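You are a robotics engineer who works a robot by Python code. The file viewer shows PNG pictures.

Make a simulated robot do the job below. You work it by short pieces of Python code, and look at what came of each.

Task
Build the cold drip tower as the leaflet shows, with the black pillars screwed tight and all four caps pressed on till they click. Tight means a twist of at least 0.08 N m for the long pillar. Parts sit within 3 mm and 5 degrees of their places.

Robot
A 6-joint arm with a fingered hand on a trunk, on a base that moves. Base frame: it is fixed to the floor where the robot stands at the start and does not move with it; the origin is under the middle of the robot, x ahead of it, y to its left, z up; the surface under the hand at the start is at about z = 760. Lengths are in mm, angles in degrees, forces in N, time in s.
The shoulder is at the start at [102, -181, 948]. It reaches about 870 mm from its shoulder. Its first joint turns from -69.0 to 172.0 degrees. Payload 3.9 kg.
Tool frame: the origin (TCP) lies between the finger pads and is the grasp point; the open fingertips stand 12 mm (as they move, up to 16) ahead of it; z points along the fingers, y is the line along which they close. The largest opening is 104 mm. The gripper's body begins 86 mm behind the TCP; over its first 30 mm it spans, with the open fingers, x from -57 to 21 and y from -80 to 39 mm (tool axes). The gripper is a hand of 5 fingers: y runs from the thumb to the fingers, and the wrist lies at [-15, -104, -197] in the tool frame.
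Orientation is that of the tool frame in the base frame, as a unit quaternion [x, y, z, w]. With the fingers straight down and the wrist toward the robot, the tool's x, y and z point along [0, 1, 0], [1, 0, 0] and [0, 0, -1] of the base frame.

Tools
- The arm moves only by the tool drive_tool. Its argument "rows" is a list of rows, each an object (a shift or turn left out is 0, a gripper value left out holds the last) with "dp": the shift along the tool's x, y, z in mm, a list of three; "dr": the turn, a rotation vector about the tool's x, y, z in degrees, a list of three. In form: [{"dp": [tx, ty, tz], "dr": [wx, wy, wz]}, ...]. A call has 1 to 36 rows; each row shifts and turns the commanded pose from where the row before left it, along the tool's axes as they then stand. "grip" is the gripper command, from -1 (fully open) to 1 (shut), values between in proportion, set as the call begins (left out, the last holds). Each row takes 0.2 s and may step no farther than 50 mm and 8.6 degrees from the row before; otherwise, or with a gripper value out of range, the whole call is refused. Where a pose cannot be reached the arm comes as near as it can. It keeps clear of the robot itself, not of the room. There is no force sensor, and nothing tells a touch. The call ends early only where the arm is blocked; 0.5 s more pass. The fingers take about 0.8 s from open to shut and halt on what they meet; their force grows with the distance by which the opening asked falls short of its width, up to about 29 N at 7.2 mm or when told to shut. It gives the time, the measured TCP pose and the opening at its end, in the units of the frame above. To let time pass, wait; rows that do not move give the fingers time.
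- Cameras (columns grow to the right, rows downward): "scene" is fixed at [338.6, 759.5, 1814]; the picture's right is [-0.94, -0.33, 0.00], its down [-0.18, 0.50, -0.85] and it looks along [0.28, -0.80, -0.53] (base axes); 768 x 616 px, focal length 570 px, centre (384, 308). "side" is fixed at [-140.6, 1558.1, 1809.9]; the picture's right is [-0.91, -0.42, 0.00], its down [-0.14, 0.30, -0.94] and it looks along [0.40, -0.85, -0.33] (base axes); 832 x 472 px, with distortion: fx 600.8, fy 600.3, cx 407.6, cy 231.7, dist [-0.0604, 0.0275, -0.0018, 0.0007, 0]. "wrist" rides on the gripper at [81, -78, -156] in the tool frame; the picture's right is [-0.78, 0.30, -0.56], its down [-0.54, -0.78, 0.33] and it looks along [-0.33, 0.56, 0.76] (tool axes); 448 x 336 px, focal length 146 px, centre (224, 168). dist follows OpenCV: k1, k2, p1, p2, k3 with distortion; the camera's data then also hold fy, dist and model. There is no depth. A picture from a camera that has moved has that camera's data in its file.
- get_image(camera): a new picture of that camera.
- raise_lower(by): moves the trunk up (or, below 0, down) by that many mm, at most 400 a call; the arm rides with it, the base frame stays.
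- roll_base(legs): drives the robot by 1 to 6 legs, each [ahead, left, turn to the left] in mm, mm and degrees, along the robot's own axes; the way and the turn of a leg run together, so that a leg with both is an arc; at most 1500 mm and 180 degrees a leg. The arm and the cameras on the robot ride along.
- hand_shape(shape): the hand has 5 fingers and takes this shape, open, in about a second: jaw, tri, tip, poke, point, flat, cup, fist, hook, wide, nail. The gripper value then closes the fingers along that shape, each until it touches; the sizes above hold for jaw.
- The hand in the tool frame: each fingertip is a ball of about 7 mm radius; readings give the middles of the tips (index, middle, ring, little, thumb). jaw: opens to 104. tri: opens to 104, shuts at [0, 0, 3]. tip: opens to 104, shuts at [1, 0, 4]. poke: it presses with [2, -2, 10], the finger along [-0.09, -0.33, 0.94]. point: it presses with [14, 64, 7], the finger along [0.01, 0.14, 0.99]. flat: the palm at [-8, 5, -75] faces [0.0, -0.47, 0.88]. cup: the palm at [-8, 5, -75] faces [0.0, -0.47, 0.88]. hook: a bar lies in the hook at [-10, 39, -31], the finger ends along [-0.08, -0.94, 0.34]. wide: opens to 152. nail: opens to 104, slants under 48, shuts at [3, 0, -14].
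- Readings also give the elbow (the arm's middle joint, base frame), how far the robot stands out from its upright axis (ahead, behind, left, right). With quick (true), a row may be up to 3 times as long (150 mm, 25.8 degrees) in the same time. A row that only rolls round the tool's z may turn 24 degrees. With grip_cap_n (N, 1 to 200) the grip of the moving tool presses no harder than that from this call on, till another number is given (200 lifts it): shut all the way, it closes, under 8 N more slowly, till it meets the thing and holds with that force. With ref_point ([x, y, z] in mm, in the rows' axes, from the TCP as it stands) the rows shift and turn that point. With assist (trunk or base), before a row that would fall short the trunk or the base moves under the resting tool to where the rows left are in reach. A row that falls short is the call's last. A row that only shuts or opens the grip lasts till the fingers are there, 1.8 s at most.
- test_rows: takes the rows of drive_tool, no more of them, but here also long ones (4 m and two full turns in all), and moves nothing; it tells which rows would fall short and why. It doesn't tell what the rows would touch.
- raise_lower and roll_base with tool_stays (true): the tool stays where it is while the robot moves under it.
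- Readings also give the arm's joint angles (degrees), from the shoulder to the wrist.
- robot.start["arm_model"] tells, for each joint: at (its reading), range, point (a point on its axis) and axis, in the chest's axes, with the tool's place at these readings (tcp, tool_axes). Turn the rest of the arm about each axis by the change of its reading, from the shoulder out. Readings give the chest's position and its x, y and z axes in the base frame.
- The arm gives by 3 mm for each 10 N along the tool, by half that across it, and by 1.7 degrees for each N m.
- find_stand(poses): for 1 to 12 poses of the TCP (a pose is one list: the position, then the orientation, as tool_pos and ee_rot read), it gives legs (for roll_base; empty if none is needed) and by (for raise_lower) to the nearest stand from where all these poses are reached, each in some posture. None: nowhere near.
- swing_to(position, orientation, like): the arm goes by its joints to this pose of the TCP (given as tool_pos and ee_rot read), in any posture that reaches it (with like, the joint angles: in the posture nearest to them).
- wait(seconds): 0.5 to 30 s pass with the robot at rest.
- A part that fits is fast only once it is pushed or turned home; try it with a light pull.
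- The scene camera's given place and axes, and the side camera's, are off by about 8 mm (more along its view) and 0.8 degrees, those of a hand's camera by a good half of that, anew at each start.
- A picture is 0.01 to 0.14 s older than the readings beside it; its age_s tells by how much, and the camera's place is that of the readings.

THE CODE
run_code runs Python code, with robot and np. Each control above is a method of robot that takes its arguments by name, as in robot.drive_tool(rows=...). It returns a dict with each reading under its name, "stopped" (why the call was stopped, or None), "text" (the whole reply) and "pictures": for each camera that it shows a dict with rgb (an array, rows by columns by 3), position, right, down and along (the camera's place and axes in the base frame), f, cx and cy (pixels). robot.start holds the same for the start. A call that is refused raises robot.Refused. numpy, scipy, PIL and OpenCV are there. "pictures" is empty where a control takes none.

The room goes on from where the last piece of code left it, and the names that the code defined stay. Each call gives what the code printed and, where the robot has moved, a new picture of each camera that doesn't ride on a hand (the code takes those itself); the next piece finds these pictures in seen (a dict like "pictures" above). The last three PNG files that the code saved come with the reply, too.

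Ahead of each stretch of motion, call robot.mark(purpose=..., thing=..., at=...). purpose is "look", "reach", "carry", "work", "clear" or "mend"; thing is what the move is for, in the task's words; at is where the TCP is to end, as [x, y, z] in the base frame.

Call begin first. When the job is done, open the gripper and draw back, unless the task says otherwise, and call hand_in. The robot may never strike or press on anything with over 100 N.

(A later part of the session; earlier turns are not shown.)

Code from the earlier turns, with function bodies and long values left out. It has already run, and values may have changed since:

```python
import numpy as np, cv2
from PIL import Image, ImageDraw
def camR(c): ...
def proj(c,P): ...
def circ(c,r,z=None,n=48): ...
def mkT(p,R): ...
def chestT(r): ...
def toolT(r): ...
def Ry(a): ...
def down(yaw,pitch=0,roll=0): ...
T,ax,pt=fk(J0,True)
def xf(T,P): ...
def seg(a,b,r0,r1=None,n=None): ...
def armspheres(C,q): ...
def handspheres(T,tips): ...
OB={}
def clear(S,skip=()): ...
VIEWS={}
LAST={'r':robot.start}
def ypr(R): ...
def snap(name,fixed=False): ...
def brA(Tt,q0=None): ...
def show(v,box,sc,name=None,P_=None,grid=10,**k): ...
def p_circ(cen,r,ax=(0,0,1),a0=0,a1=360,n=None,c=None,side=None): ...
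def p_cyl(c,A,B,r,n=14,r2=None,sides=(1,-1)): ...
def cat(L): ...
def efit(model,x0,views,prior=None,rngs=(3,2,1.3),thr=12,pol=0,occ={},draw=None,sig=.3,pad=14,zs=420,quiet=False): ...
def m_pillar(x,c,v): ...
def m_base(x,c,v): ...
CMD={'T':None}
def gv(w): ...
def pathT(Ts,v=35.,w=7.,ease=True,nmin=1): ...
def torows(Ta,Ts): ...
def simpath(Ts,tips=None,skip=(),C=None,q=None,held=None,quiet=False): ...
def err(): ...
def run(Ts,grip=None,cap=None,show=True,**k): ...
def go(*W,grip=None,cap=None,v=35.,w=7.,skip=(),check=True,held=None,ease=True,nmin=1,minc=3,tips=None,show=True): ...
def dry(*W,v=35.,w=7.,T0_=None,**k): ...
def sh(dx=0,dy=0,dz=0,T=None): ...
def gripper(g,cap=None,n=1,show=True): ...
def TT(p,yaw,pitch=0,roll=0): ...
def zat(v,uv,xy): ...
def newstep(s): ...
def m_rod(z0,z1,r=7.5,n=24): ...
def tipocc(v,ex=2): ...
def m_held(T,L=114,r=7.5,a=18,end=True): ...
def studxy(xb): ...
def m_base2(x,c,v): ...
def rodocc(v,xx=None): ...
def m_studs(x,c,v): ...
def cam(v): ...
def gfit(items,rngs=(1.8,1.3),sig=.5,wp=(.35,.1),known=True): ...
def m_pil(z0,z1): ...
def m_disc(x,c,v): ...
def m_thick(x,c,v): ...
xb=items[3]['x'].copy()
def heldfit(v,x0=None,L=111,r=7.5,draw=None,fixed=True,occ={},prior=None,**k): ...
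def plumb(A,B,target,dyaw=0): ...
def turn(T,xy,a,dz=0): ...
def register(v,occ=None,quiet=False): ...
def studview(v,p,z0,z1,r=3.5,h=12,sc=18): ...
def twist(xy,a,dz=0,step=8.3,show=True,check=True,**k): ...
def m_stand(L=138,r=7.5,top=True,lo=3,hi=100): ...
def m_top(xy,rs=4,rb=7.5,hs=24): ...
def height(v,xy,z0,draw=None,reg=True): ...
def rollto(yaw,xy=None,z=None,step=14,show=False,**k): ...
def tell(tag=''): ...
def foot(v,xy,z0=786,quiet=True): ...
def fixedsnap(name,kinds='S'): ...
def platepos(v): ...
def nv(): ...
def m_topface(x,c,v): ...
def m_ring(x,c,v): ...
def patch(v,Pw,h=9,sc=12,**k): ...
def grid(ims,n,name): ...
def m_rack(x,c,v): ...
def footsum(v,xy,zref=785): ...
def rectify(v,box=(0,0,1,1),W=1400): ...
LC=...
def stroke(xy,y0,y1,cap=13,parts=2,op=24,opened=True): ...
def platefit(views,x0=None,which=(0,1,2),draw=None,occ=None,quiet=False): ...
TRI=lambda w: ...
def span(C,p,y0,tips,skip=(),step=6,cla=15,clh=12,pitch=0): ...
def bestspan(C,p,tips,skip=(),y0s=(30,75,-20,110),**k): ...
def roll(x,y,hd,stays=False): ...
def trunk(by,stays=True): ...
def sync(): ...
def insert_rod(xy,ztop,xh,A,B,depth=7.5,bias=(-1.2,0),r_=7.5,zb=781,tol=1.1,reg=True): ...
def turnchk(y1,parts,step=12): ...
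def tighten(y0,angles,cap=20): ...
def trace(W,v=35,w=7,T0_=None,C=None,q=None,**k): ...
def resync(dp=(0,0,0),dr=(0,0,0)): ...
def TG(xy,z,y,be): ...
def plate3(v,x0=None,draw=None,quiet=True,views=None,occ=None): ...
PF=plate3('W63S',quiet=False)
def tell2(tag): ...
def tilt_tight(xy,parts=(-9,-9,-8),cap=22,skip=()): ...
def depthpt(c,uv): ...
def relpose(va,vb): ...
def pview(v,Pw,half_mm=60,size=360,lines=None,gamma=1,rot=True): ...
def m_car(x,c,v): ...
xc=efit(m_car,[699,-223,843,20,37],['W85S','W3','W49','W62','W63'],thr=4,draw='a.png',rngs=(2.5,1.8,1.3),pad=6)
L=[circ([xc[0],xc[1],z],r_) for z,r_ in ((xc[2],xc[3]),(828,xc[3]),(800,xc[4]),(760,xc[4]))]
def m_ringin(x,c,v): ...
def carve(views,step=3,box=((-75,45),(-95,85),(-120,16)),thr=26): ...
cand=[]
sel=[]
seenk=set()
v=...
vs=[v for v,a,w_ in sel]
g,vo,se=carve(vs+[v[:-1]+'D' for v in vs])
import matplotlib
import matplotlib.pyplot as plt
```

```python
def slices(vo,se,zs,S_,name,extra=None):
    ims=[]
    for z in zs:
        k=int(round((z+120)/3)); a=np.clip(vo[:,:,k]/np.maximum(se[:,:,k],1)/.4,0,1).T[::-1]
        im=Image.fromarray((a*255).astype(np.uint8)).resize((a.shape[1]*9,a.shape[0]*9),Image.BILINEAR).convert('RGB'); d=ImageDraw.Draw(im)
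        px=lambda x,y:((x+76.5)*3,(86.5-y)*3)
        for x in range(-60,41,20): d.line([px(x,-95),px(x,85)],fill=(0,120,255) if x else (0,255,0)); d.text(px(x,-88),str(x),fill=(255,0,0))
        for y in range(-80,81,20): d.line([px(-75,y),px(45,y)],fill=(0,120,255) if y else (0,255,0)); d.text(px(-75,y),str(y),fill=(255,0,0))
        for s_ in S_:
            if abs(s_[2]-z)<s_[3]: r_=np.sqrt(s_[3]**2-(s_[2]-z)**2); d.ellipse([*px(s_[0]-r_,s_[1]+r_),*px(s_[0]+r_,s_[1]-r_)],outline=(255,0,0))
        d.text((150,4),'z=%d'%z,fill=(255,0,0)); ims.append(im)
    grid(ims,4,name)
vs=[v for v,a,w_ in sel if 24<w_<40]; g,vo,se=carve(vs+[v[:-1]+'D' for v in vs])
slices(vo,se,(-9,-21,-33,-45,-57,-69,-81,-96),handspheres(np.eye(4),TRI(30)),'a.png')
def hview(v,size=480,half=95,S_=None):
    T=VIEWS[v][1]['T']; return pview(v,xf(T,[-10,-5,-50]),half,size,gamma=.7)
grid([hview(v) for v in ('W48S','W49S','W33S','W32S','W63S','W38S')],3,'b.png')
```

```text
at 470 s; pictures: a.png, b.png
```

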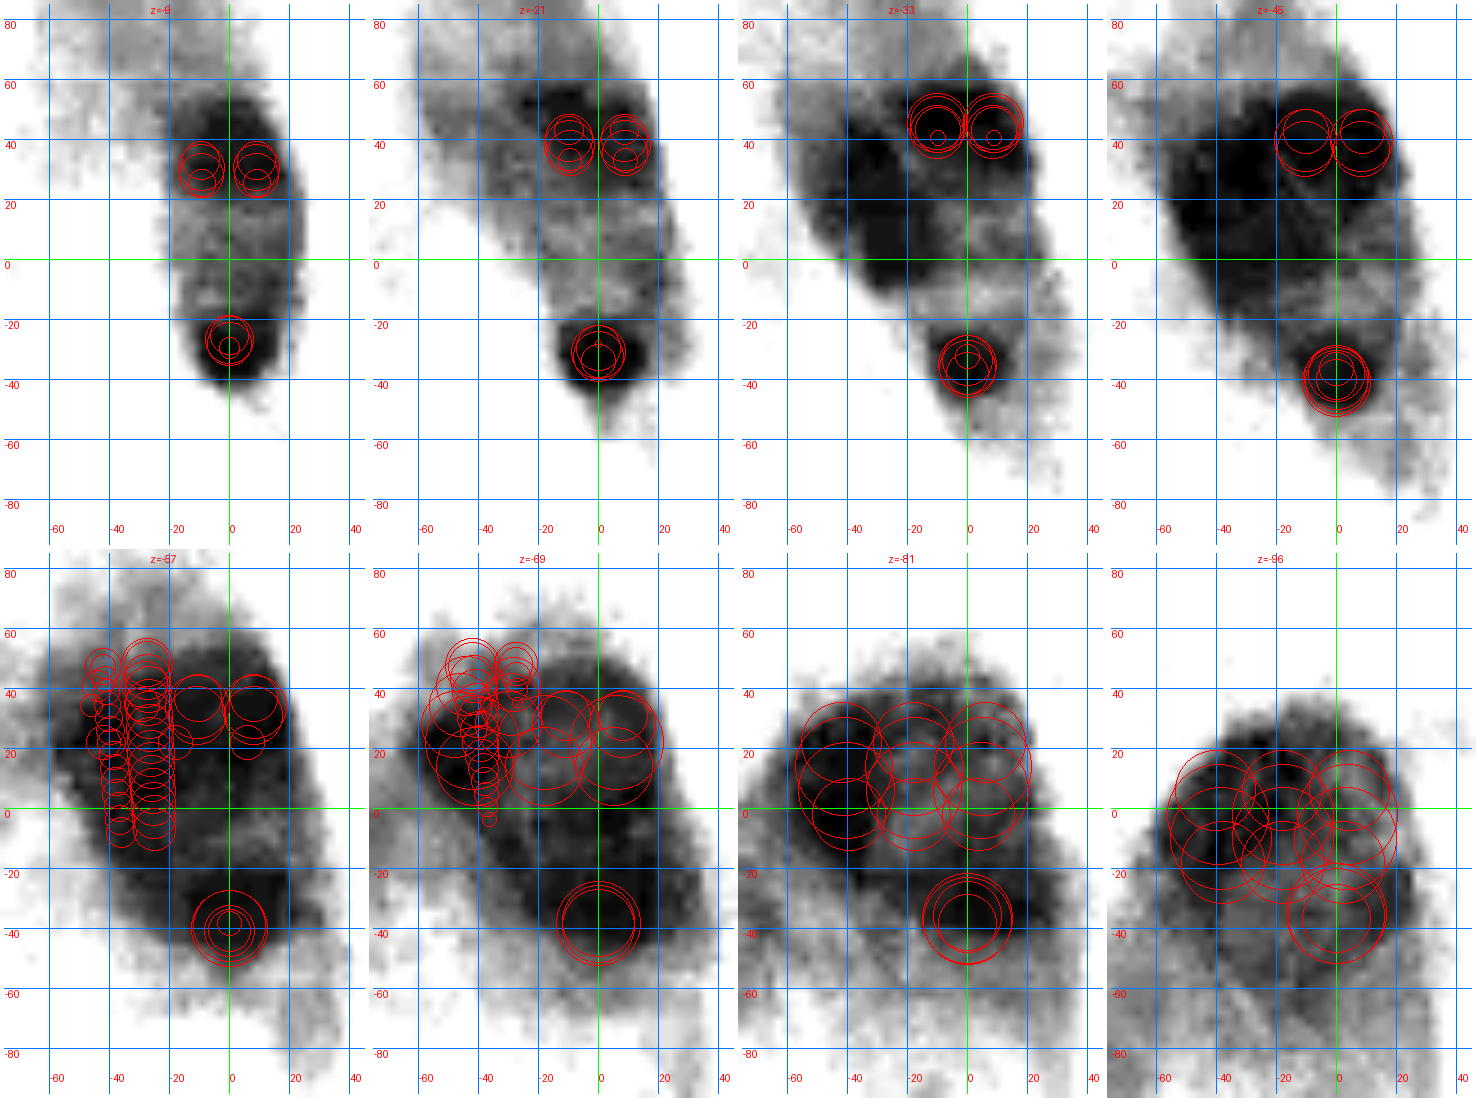

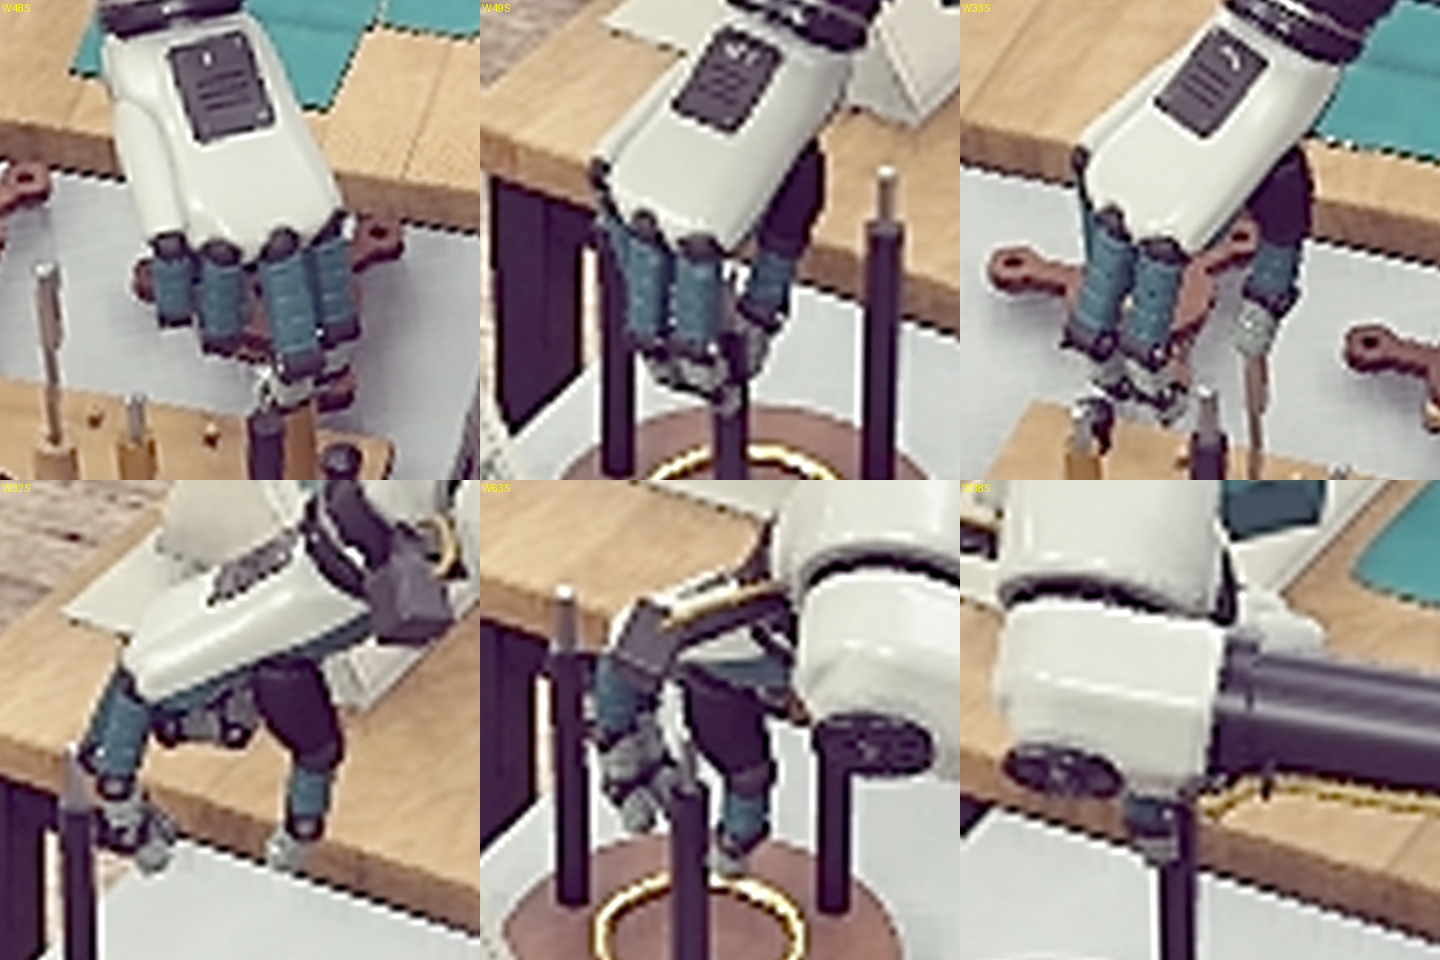

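```python
lib10=r'''
def _finger(k,t,L1,L2,r1=10.5):
    k=np.array(k,float); t=np.array(t,float); d=np.linalg.norm(t-k); a=np.clip((L1*L1-L2*L2+d*d)/(2*d),-L1,L1); e=(t-k)/d
    n=np.array([0,e[2],-e[1]]); n/=np.linalg.norm(n); m=k+e*a+n*np.sqrt(max(L1*L1-a*a,0)); dip=m+(t-m)*.55+n*4
    return seg(k,m,r1,10)+seg(m,dip,9.5,9)+seg(dip,t,8.5,7)
def handspheres(T,tips):
    S=seg([-15,-104,-197],[-15,-62,-142],42,36)+seg([81,-78,-156],[70,-85,-170],23)
    for x,y,z in ((-42,12,-80),(-26,24,-76),(-10,30,-74),(6,26,-77)): S+=seg([x*0.75-4,-45,-132],[x,y,z],20,16)
    for k,t,L1,L2 in zip(([10,33,-68],[-11,38,-66],[-31,31,-68],[-47,17,-74]),tips[:4],(46,49,44,36),(41,43,41,36)):
        if t[2]>-35: S+=_finger(k,t,L1,L2)
        else:
            m=np.array([k[0]*.5+t[0]*.5-3,k[1]+3,k[2]+L1-6]); dip=np.array([t[0]-1,2+(k[1]-31)*.3,m[2]-6]); S+=seg(k,m,10.5,10)+seg(m,dip,9.5,9)+seg(dip,t,8.5,7)
    t=np.array(tips[4],float); k=np.array([3,-26,-88.]); m=np.array([2,-26+(t[1]+26)*.55-11,-45]); ip=np.array([t[0],t[1]-9,t[2]-18])
    S+=seg(k,m,17,14)+seg(m,ip,12,10)+seg(ip,t,9.5,8)
    S=np.array(S); S[:,:3]=xf(T,S[:,:3]); return S
'''
open('/workdir/lib10.py','w').write(lib10); exec(lib10)
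slices(vo,se,(-9,-21,-33,-45,-57,-69,-81,-96),handspheres(np.eye(4),TRI(30)),'a.png')
PF=plate3('W85S',quiet=False); xb[:2]=PF[:2]; ST=studxy([*PF[:2],0,0,0,65.2,PF[2]]); print(ST)
for k,p in zip(('pC','pA','pB'),ST): OB[k]=(p[0],p[1],7.5,919); OB[k+'s']=(p[0],p[1],4,943)
OB['plate']=(PF[0],PF[1],88,781)
Cc=chestT(LAST['r']); Ci=np.linalg.inv(Cc); CEN=PF[:2].copy()
def TP(xy,z,y,pitch=0,roll=0,off=(0,0,3.5)):
    R=down(y,pitch,roll); return mkT(np.array([xy[0],xy[1],z])-R@np.array(off,float),R)
res=[]
for y in list(range(-60,-20,3))+list(range(4,30,3))+list(range(60,95,3)):
    for ro in (-12,-8,-4,0,4):
        for pi in (-6,0,6,12):
            c_=min(clear(handspheres(TP(CEN,z,y,pi,ro),TRI(50)))[0] for z in (856,870,890,910)); res.append((round(c_,1),y,pi,ro))
res.sort(reverse=True); print(res[:12]); print([r_ for r_ in res if r_[2]==0 and r_[3]==0][:8])
for y in (-42,16,78):
    for z in (860,1035):
        q=brA(Ci@TT([*CEN,z],y)); print(y,z,None if q is None else (q.round().tolist(),clear(armspheres(Cc,q))))
```

```text
[795.54, -442.07, -12.29] sd [0.19, 0.39, 0.2] {'W85S': (152, 0.17)}
[array([ 859.2, -455.9]), array([ 775.7, -380. ]), array([ 751.7, -490.3])]
[(np.float64(11.6), 19, 12, -12), (np.float64(11.1), 22, 12, -12), (np.float64(10.9), 25, 12, -12), (np.float64(10.8), 28, 12, -12), (np.float64(10.5), 19, 6, -12), (np.float64(10.1), 22, 6, -12), (np.float64(10.0), 28, 6, -12), (np.float64(9.9), 25, 6, -12), (np.float64(9.5), 19, 6, -8), (np.float64(9.5), 16, 12, -12), (np.float64(9.4), 69, -6, -4), (np.float64(9.4), -51, -6, -4)]
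[(np.float64(4.4), 19, 0, 0), (np.float64(4.3), 78, 0, 0), (np.float64(4.3), -42, 0, 0), (np.float64(3.7), 75, 0, 0), (np.float64(3.7), -45, 0, 0), (np.float64(3.5), 72, 0, 0), (np.float64(3.5), -48, 0, 0), (np.float64(3.2), 22, 0, 0)]
-42 860 ([43.0, 25.0, 0.0, 54.0, -12.0, -77.0, 59.0], (np.float64(46.20713669769742), 'needle'))
-42 1035 ([56.0, 28.0, 0.0, 64.0, -12.0, -97.0, 48.0], (np.float64(107.93839969271068), 'needle'))
16 860 ([35.0, 39.0, 0.0, 65.0, 34.0, -65.0, -2.0], (np.float64(72.67621317595784), 'pBs'))
16 1035 ([48.0, 44.0, 0.0, 75.0, 35.0, -87.0, 1.0], (np.float64(155.8405269836593), 'needle'))
78 860 None
78 1035 None
at 470 s; pictures: a.png
```

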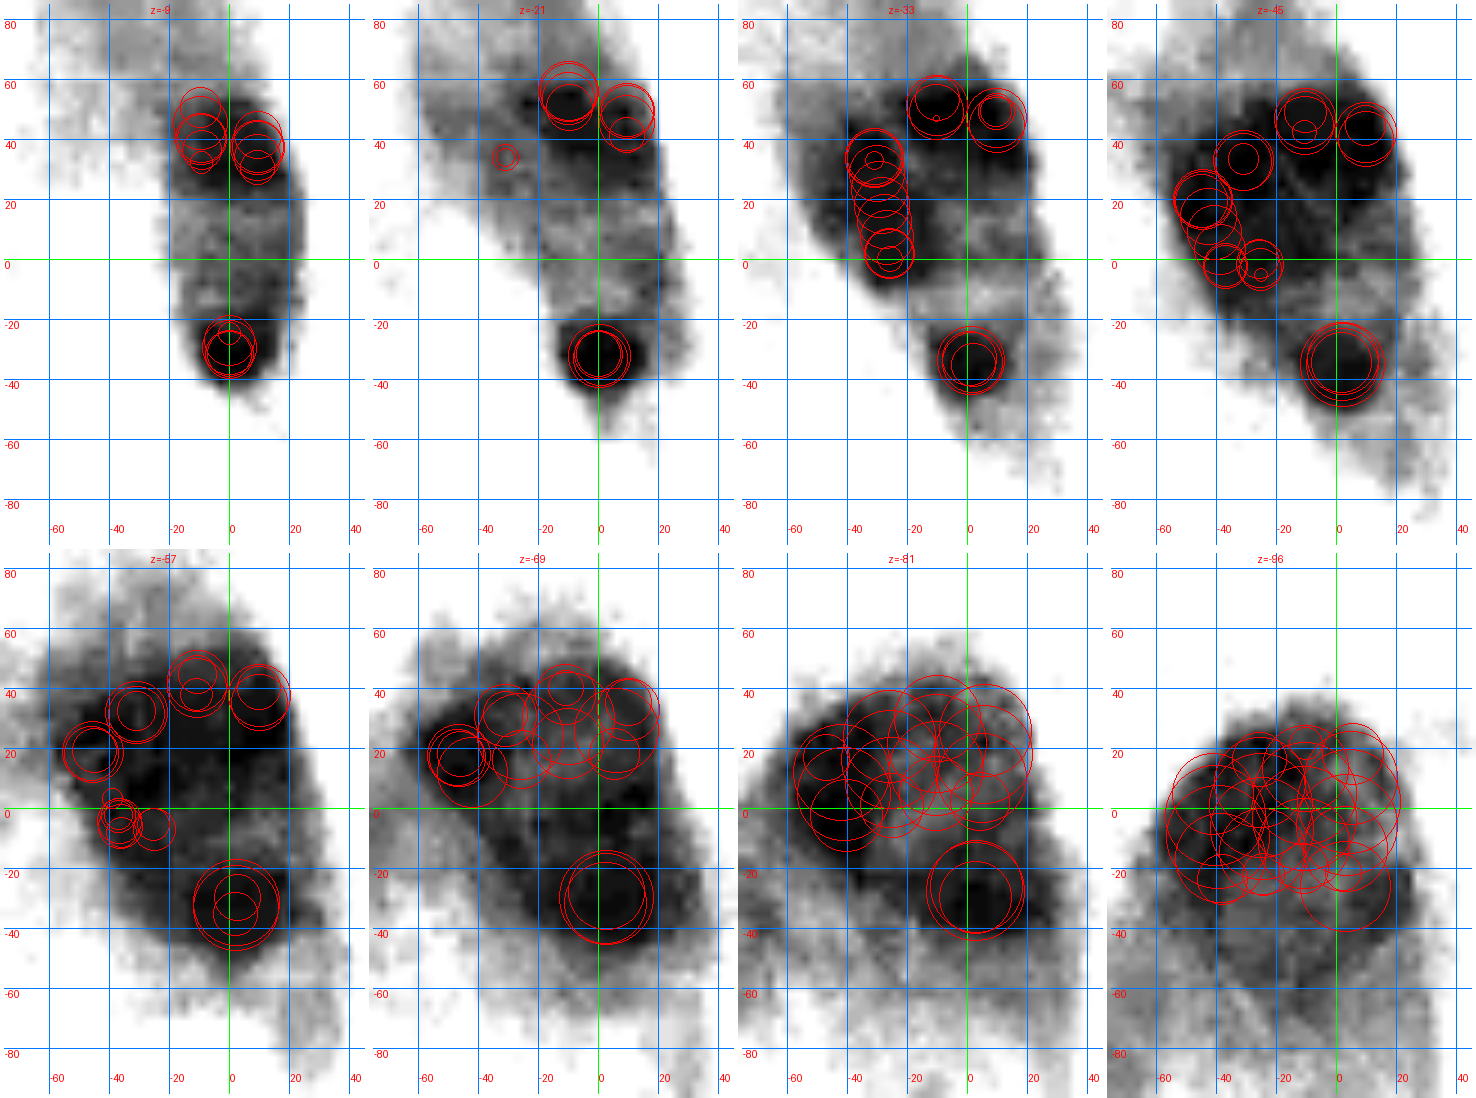

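```python
CAR=np.array([699.6,-221.7]); OB['carafe']=(*CAR,21,842); OB['carbody']=(*CAR,38,812)
robot.mark(purpose='reach',thing='carafe',at=[700,-222,838])
W=[sh(dz=35),sh(-3,2,62),TT([790,-370,982],-15,2,20),TT([720,-255,945],14,5,-4),TP(CAR,872,19,6,-8)]
ok,*_=trace(W,skip=('pC','pCs'),tips=TRI(60))
r=go(W[0],W[1],W[2],skip=('pC','pCs'),ease=True,show=True) if False else None
Ts=pathT([CMD['T']]+W); print([round(float(clear(handspheres(T,TRI(60)))[0]),1) for T in Ts])
r=go(*W,skip=('pC','pCs'),grip=gv(62),tips=TRI(60))
v=nv(); snap(v,True)
L=[circ([*CAR,z],r_) for z,r_ in ((841.5,20.3),(826,20.3),(760,38))]
grid([pview(k,[*CAR,830],70,500,lines=L) for k in (v,v+'S',v+'D')],3,'a.png')
show(v,(0,0,448,336),3,'b.png',grid=0)
```

```text
sim: n 16 ik True margin 29 elbow 68 arm 1 br3 hand 23 carafe  qend [27.0, 6.0, 0.0, 91.0, -8.0, -75.0, 7.0]
   [(39, 67, -49), (42, 77, -60), (41, 81, -68), (38, 84, -75), (33, 89, -81), (25, 92, -85), (14, 94, -85), (7, 92, -76)]
[20.6, 23.7, 19.4, 20.5, 28.0, 26.8, 29.2, 39.2, 41.3, 48.2, 50.5, 58.8, 70.7, 63.7, 33.1, 23.2]
sim: n 16 ik True margin 29 elbow 68 arm 1 br3 hand 23 carafe  qend [27.0, 6.0, 0.0, 91.0, -8.0, -75.0, 7.0]
Traceback (most recent call last):
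  File "code87", line 8, in <module>
    r=go(*W,skip=('pC','pCs'),grip=gv(62),tips=TRI(60))
AssertionError: path refused by my check
at 470 s; pictures: none, as the robot has not moved
```

```python
for y in (19,35,50,65):
    q=brA(Ci@TP(CAR,834,y,6,-8)); print(y,q.round(),clear(armspheres(Cc,q)),clear(handspheres(TP(CAR,834,y,6,-8),TRI(60)),('carafe','carbody')))
```

```text
19 [ 25.   6.   0.  87.  -9. -69.   9.] (np.float64(-17.46386236359237), 'br3') (np.float64(44.22461367303831), 'leaflet')
35 [ 24.  11.   0.  90.   8. -68.  -7.] (np.float64(-13.150167326596993), 'br3') (np.float64(50.34078057713221), 'leaflet')
50 [ 25.  17.   0.  90.  25. -69. -22.] (np.float64(10.738790406419135), 'br3') (np.float64(54.292611357985805), 'br1')
65 [ 27.  21.   0.  86.  40. -72. -38.] (np.float64(21.48690791857757), 'needle') (np.float64(42.50555593420839), 'br1')
at 470 s; pictures: none, as the robot has not moved
```

```python
W=[sh(dz=35),sh(-3,2,62),TT([790,-370,982],0,2,20),TT([725,-262,950],45,5,-4),TP(CAR,872,66,6,-8)]
ok,*_=trace(W,skip=('pC','pCs'),tips=TRI(60),w=8)
r=go(*W,skip=('pC','pCs'),grip=gv(62),tips=TRI(60),w=8)
v=nv(); snap(v,True)
L=[circ([*CAR,z],r_) for z,r_ in ((841.5,20.3),(826,20.3),(760,38))]
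grid([pview(k,[*CAR,830],70,500,lines=L) for k in (v,v+'S',v+'D')],3,'a.png')
show(v,(0,0,448,336),3,'b.png',grid=0)
```

```text
sim: n 19 ik True margin 32 elbow 67 arm 40 needle hand 23 carafe  qend [29.0, 23.0, 0.0, 90.0, 41.0, -77.0, -36.0]
   [(39, 67, -49), (42, 76, -58), (43, 80, -63), (43, 81, -68), (41, 82, -75), (37, 86, -79), (32, 90, -81), (27, 93, -82), (24, 93, -80), (22, 90, -77)]
sim: n 19 ik True margin 32 elbow 67 arm 40 needle hand 23 carafe  qend [29.0, 23.0, 0.0, 90.0, 41.0, -77.0, -36.0]
t 474.3 pos [698.7, -221.1, 877.0] ypr [66.0, 6.0, -8.0] err [-0.3, 0.7, 1.6] [0.0, -0.0, -0.0] open 59.6
at 474 s; pictures: scene, side, a.png, b.png
```

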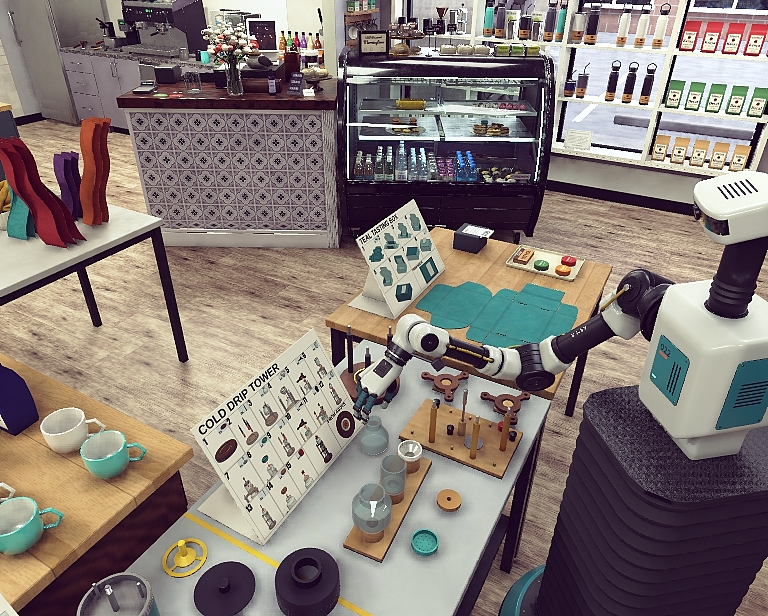

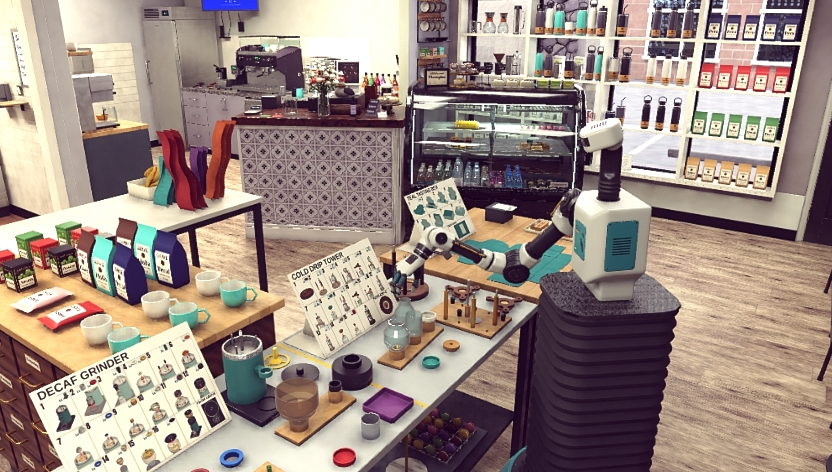

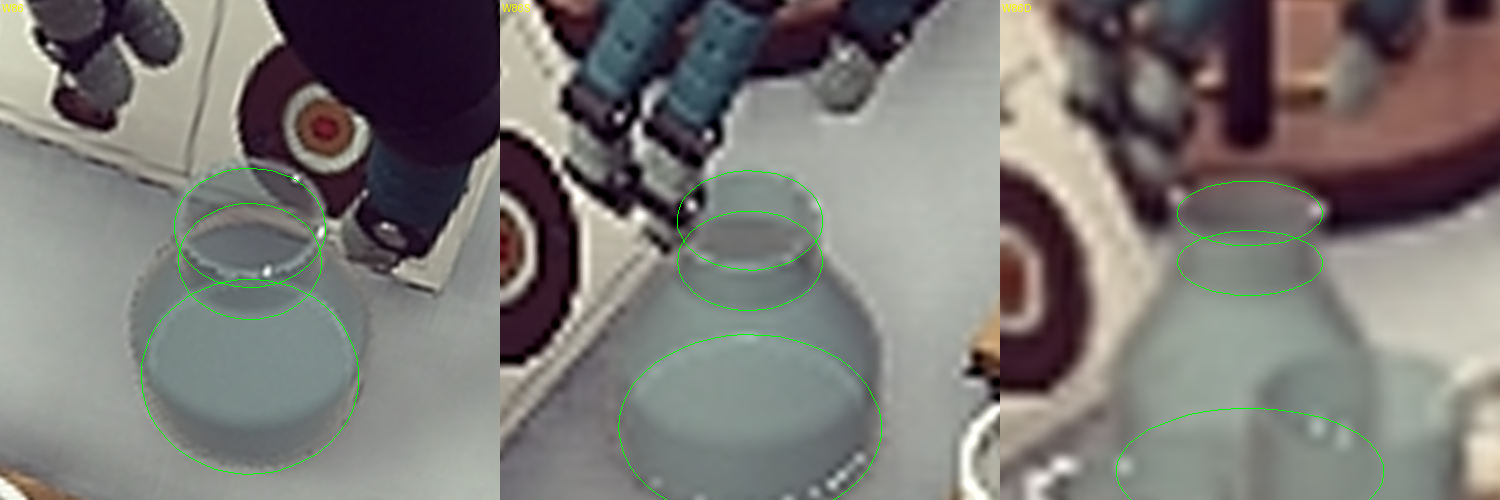

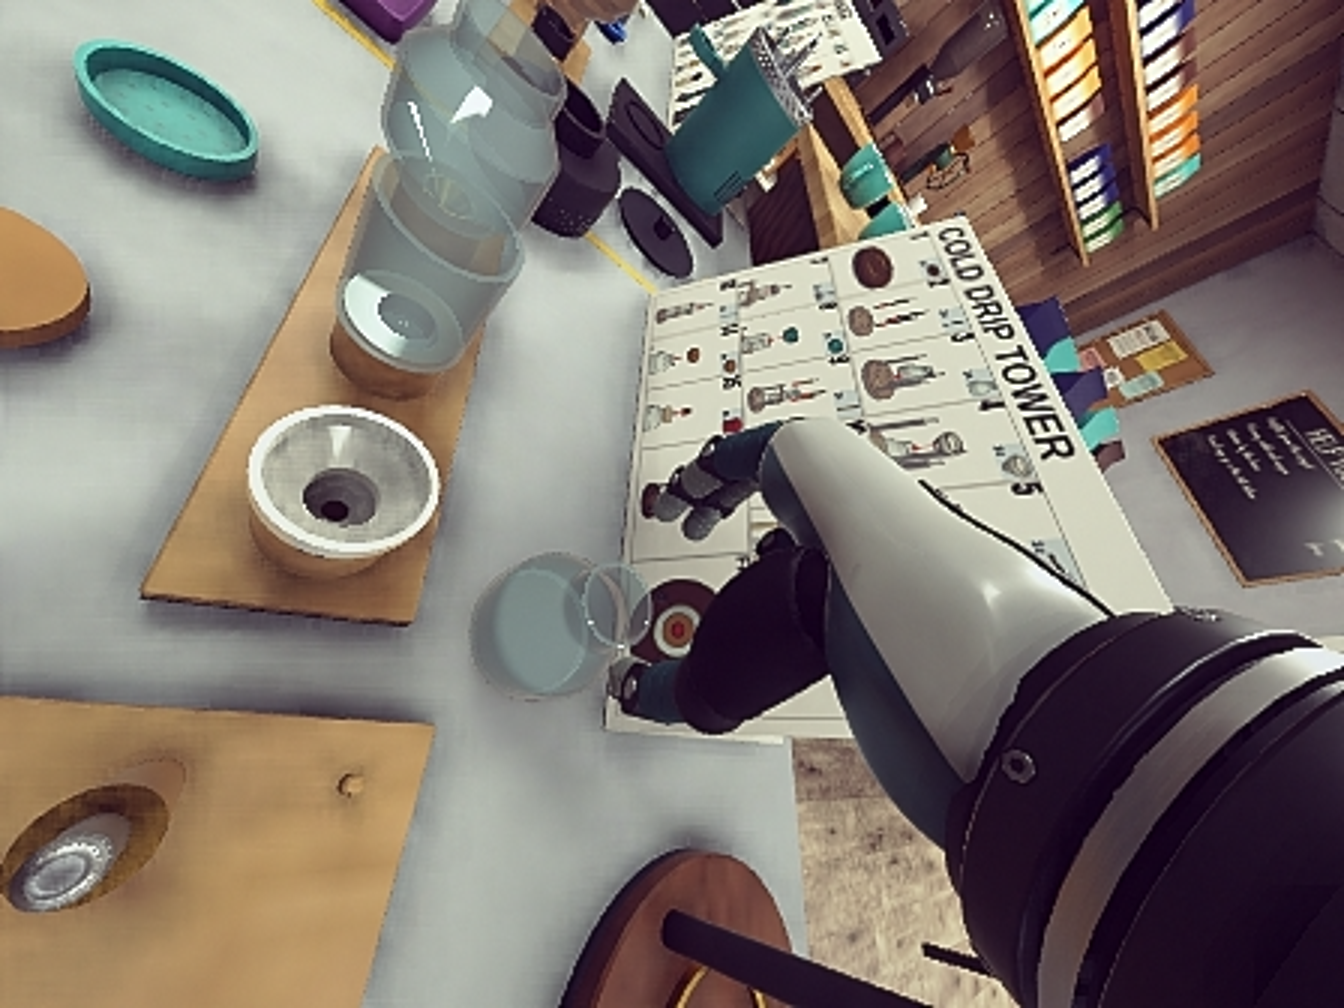

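```python
r=go(TP(CAR+[.2,-.4],834.5,66,6,-8),skip=('carafe','carbody'),v=20,tips=TRI(60))
gripper(1,cap=14,show=False); tell('shut')
v0=nv(); snap(v0,True)
Tg=toolT(LAST['r']); OB.pop('carafe'); OB.pop('carbody')
def heldS(Tg,spheres):
    S=np.array(spheres,float); S[:,:3]=xf(np.linalg.inv(Tg),S[:,:3]); return S
def cylS(xy,r,z0,z1,rs=8,n=10):
    return [[xy[0]+(r-rs)*np.cos(a),xy[1]+(r-rs)*np.sin(a),z,rs] for a in np.linspace(0,2*np.pi,n,endpoint=False) for z in np.linspace(z0+rs,z1-rs,max(2,int((z1-z0)/14)))]
HC=heldS(Tg,cylS(CAR,38,760,805,n=16))
robot.mark(purpose='carry',thing='carafe',at=[795,-442,861])
W=[sh(dz=30),TP(CAR+[5,-15],960,55,6,-8),TP([735,-310],1032,40,6,-8),TP(CEN+[-8,18],1036,22,6,-8),TP(CEN,1005,19,6,-8),TP(CEN,958,19,6,-8)]
ok,*_=trace(W,held=HC[:],skip=('table',),v=32)
if ok:
    r=go(*W,held=HC,skip=('table',),v=32); tell()
    v=nv(); snap(v,True)
    def carlines(T): 
        M=T@np.linalg.inv(Tg); return [xf(M,circ([*CAR,z],r_)) for z,r_ in ((843.5,20.3),(800,38),(760,38))]
    Tn=toolT(LAST['r']); grid([pview(k,xf(Tn,[0,0,45]),75,500,lines=carlines(Tn)) for k in (v,v+'S',v+'D')],3,'a.png')
```

```text
sim: n 4 ik True margin 39 elbow 86 arm 23 needle hand 43 br1  qend [27.0, 22.0, 0.0, 86.0, 41.0, -72.0, -39.0]
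t 475.5 pos [698.8, -220.7, 839.5] ypr [65.9, 6.3, -7.9] err [-0.4, 1.5, 1.6] [0.3, -0.1, -0.1] open 59.6
shut t 477.1 [699.0, -221.0, 839.5] yaw 65.8 err [-0.2, 1.2, 1.6] -0.15 open 35.4 [[9.1, 23.0, 4.4], [-8.5, 23.4, 3.6], [-0.1, -25.7, 2.4]]
sim: n 16 ik True margin 24 elbow 82 arm 30 needle hand 31 pCs held 15 pAs qend [32.0, 44.0, 0.0, 82.0, 31.0, -72.0, 2.0]
   [(22, 87, -74), (24, 94, -80), (25, 100, -87), (30, 100, -90), (36, 98, -89), (42, 92, -85), (45, 85, -81), (44, 82, -73)]
sim: n 16 ik True margin 24 elbow 82 arm 30 needle hand 31 pCs held 15 pAs qend [32.0, 44.0, 0.0, 82.0, 31.0, -72.0, 2.0]
t 480.7 pos [795.1, -441.5, 960.8] ypr [18.8, 5.8, -8.0] err [0.1, 0.2, -0.6] [-0.1, 0.2, -0.2] open 33.8
 t 480.7 [795.1, -441.5, 960.8] yaw 18.8 err [0.1, 0.2, -0.6] -0.22 open 33.8 [[9.1, 23.0, 4.4], [-8.5, 23.4, 3.6], [0.8, -25.8, 3.1]]
at 481 s; pictures: scene, side, a.png
```

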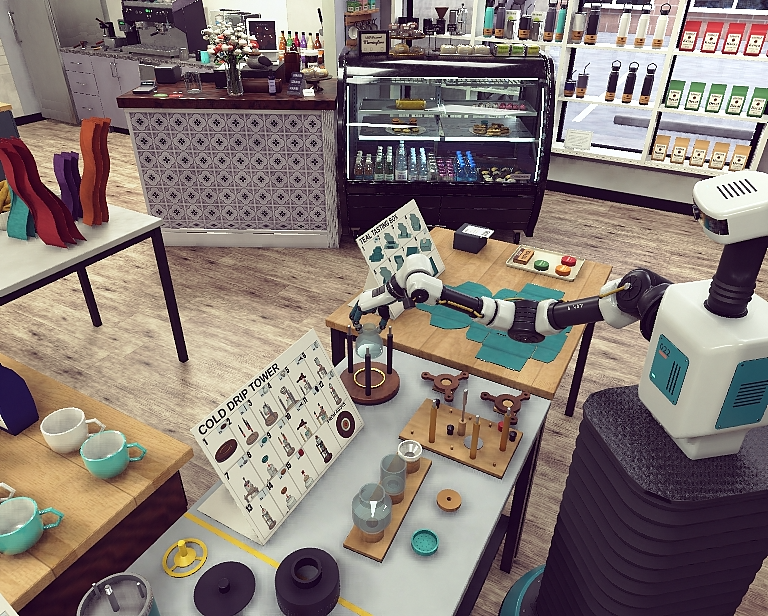

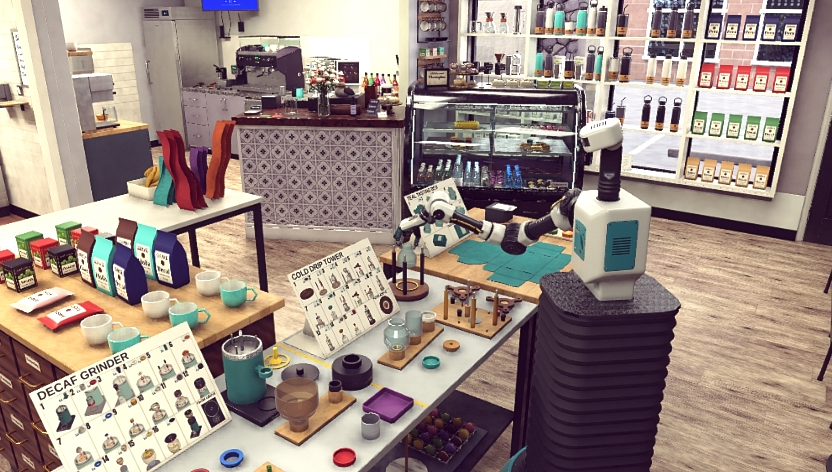

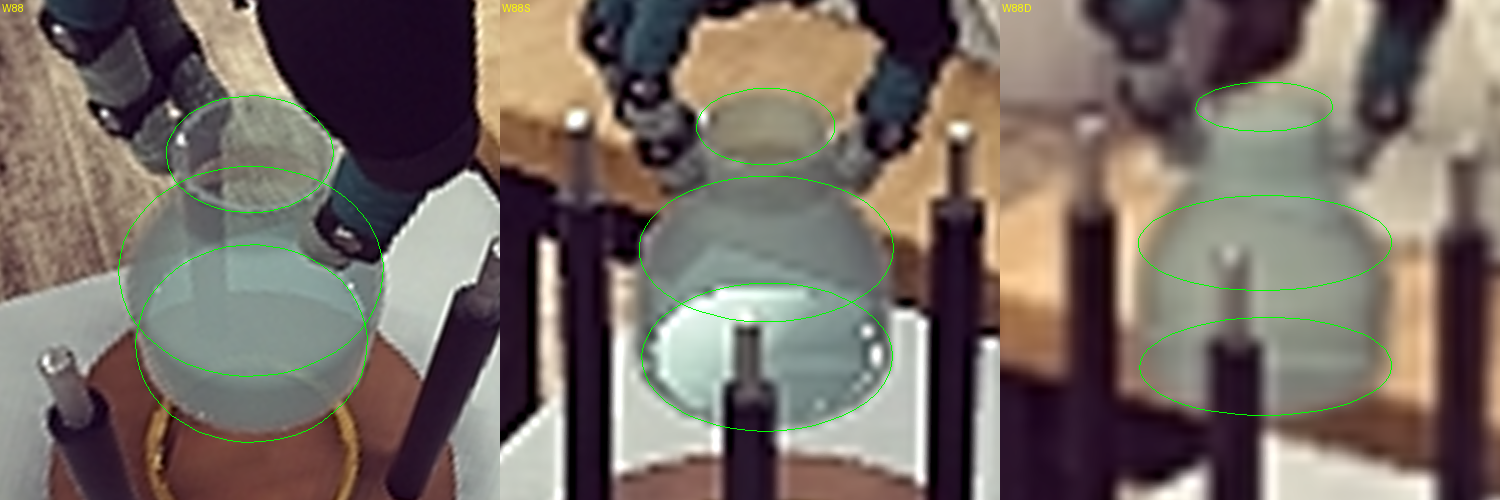

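```python
import os
fixedsnap('F90','SD')
print([k for k in VIEWS if k.startswith('F90')])
print(os.getcwd(), sorted(os.listdir('.'))[:100])
print(sorted(os.listdir('/workdir/pics'))[:20])
```

```text
['F90S', 'F90D']
/workdir/runs/start0 ['.link', '.mark', '.new', '.shown', 'a.png', 'b.png', 'c.png', 'now.json', 'pics', 'printed.txt']
[]
at 481 s; pictures: none, as the robot has not moved
```

```python
Image.fromarray(VIEWS['F90S'][1]['rgb']).resize((1536,1232),Image.BICUBIC).save('a.png')
# which wrist views saw the leaflet best?
cL=np.mean(LC,0); res=[]
for v,(k,c) in VIEWS.items():
    if k!='W': continue
    cc=cam(v); uv=proj(cc,np.array(LC,float)); dep=(np.array(LC)-cc['position'])@camR(cc)[2]
    if (dep>20).all():
        ar=cv2.contourArea(uv.astype(np.float32)); ins=((uv[:,0]>0)&(uv[:,0]<448)&(uv[:,1]>0)&(uv[:,1]<336)).sum()
        res.append((int(ar),int(ins),v))
print(sorted(res)[::-1][:12])
rectify('F90S').save('b.png')
```

```text
[(338879, 2, 'W67'), (319371, 0, 'W85'), (316357, 0, 'W84'), (144464, 1, 'W77'), (139955, 1, 'W76'), (139421, 2, 'W72'), (136684, 2, 'W71'), (129845, 2, 'W66'), (128694, 2, 'W65'), (128694, 2, 'W64'), (77190, 2, 'W88'), (67575, 1, 'W83')]
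at 481 s; pictures: a.png, b.png
```

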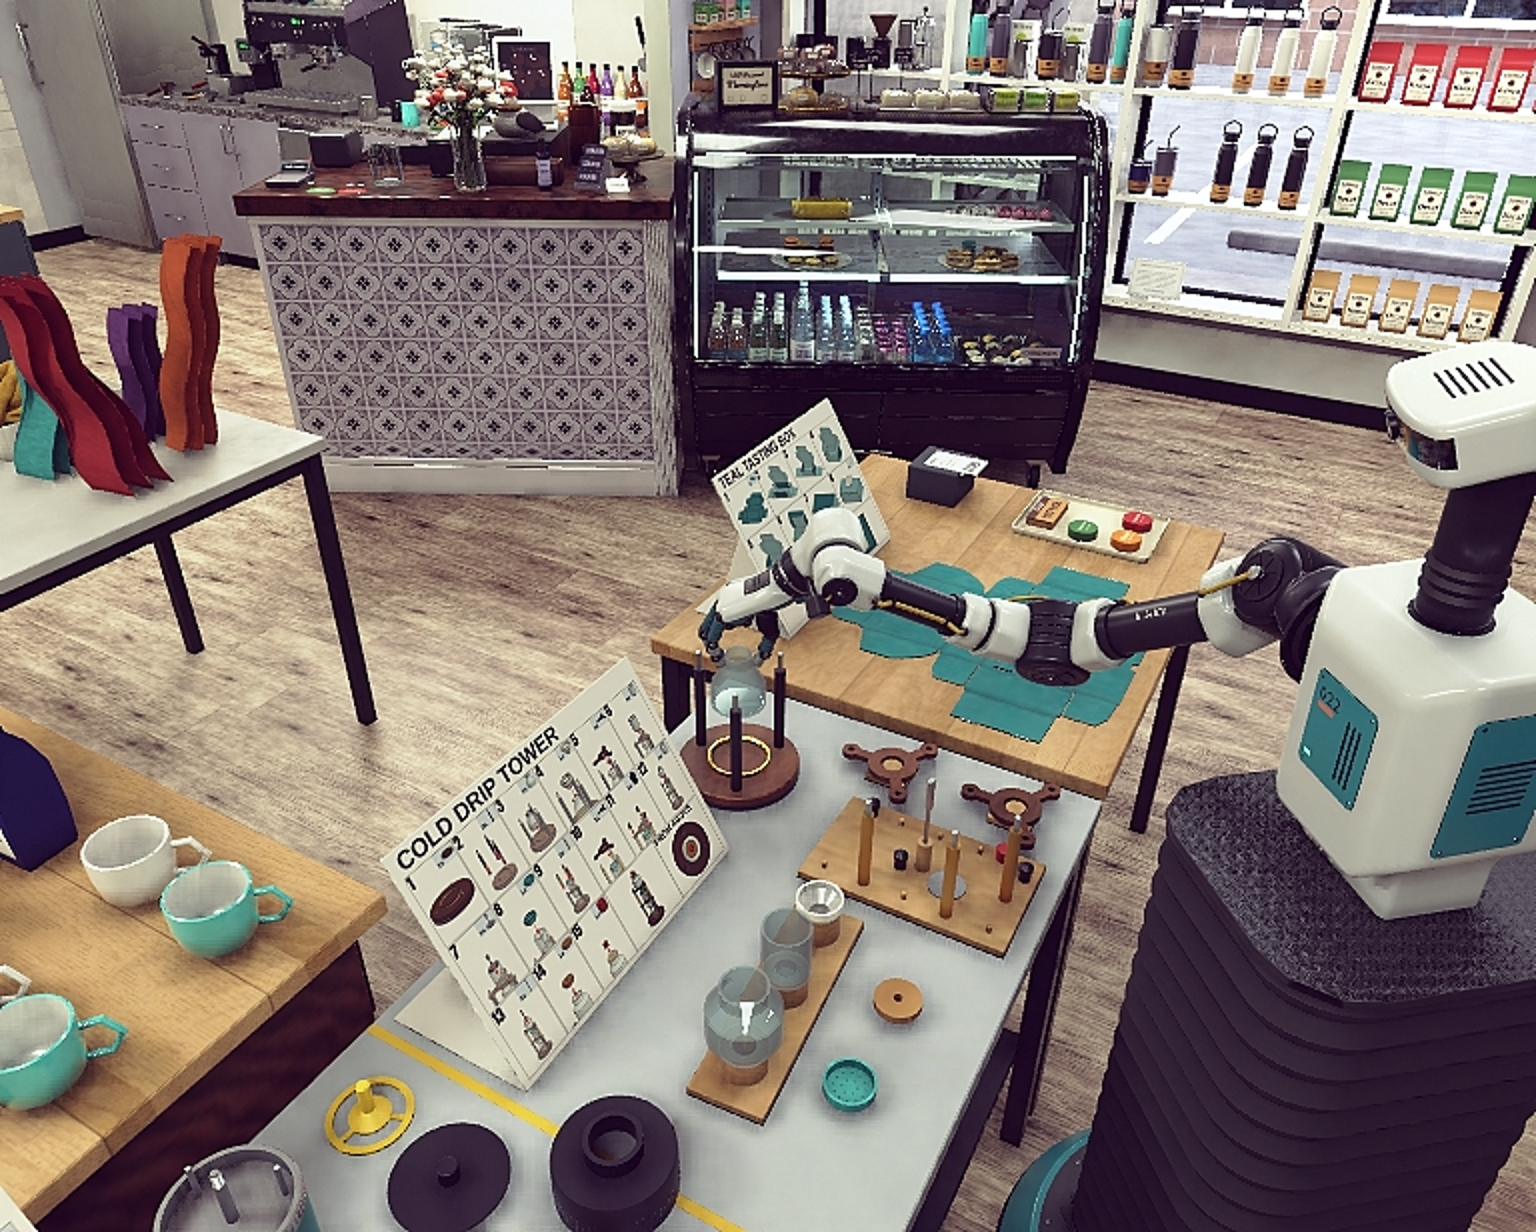

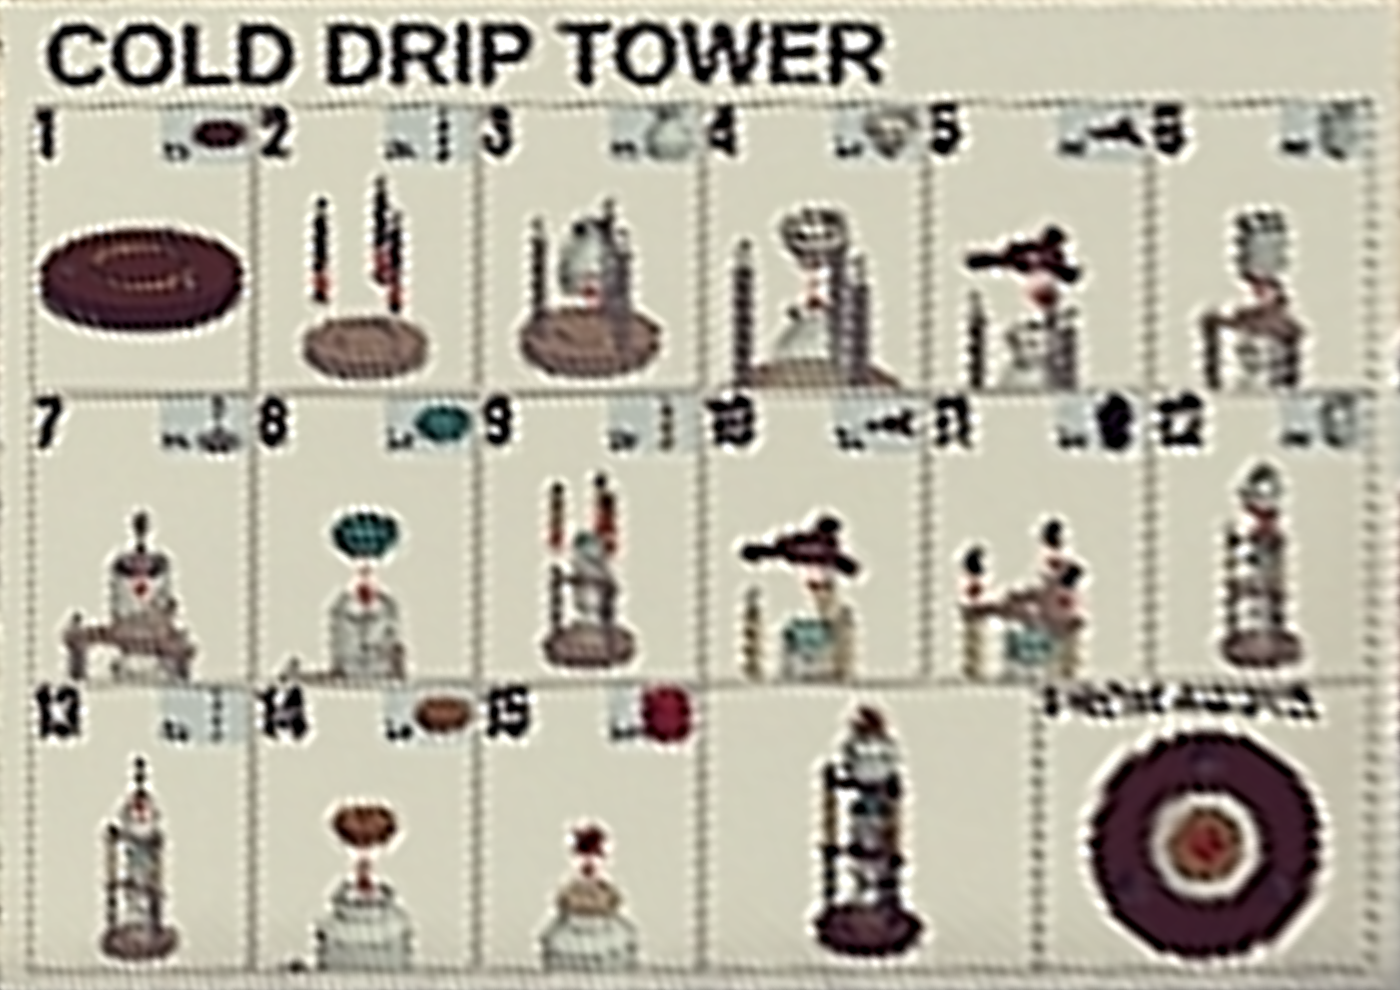

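```python
robot.mark(purpose='carry',thing='carafe',at=[795,-442,860])
go(TP(CEN,869,19,6,-8),v=25,held=HC,skip=('plate',))
v=nv(); snap(v,True); register(v,np.vstack([tipocc(v),[[*CEN,820,42],[*CEN,800,42]]]))
T=toolT(LAST['r']); L=carlines(T)+[(circ([*CEN,788],41),(255,0,0))]
grid([pview(k,[*CEN,805],70,500,L if j else None,gamma=.8) for j in (0,1) for k in (v,v+'S',v+'D')],3,'a.png'); tell()
```

```text
sim: n 5 ik True margin 45 elbow 75 arm 87 pBs hand 9 pC held 19 pB qend [28.0, 39.0, 0.0, 75.0, 28.0, -60.0, 0.0]
t 482.1 pos [793.7, -441.1, 873.3] ypr [18.8, 6.3, -7.8] err [-1.3, 0.6, 0.9] [0.3, -0.2, -0.2] open 33.9
reg W89 [-0.3, -0.4, -1.01, -0.2, 0.17, -0.05] 38 med 0.07
 t 482.1 [793.7, -441.1, 873.3] yaw 18.8 err [-1.3, 0.6, 0.9] -0.17 open 33.9 [[9.1, 23.0, 4.4], [-8.5, 23.4, 3.6], [0.8, -25.8, 3.1]]
at 482 s; pictures: scene, side, a.png
```

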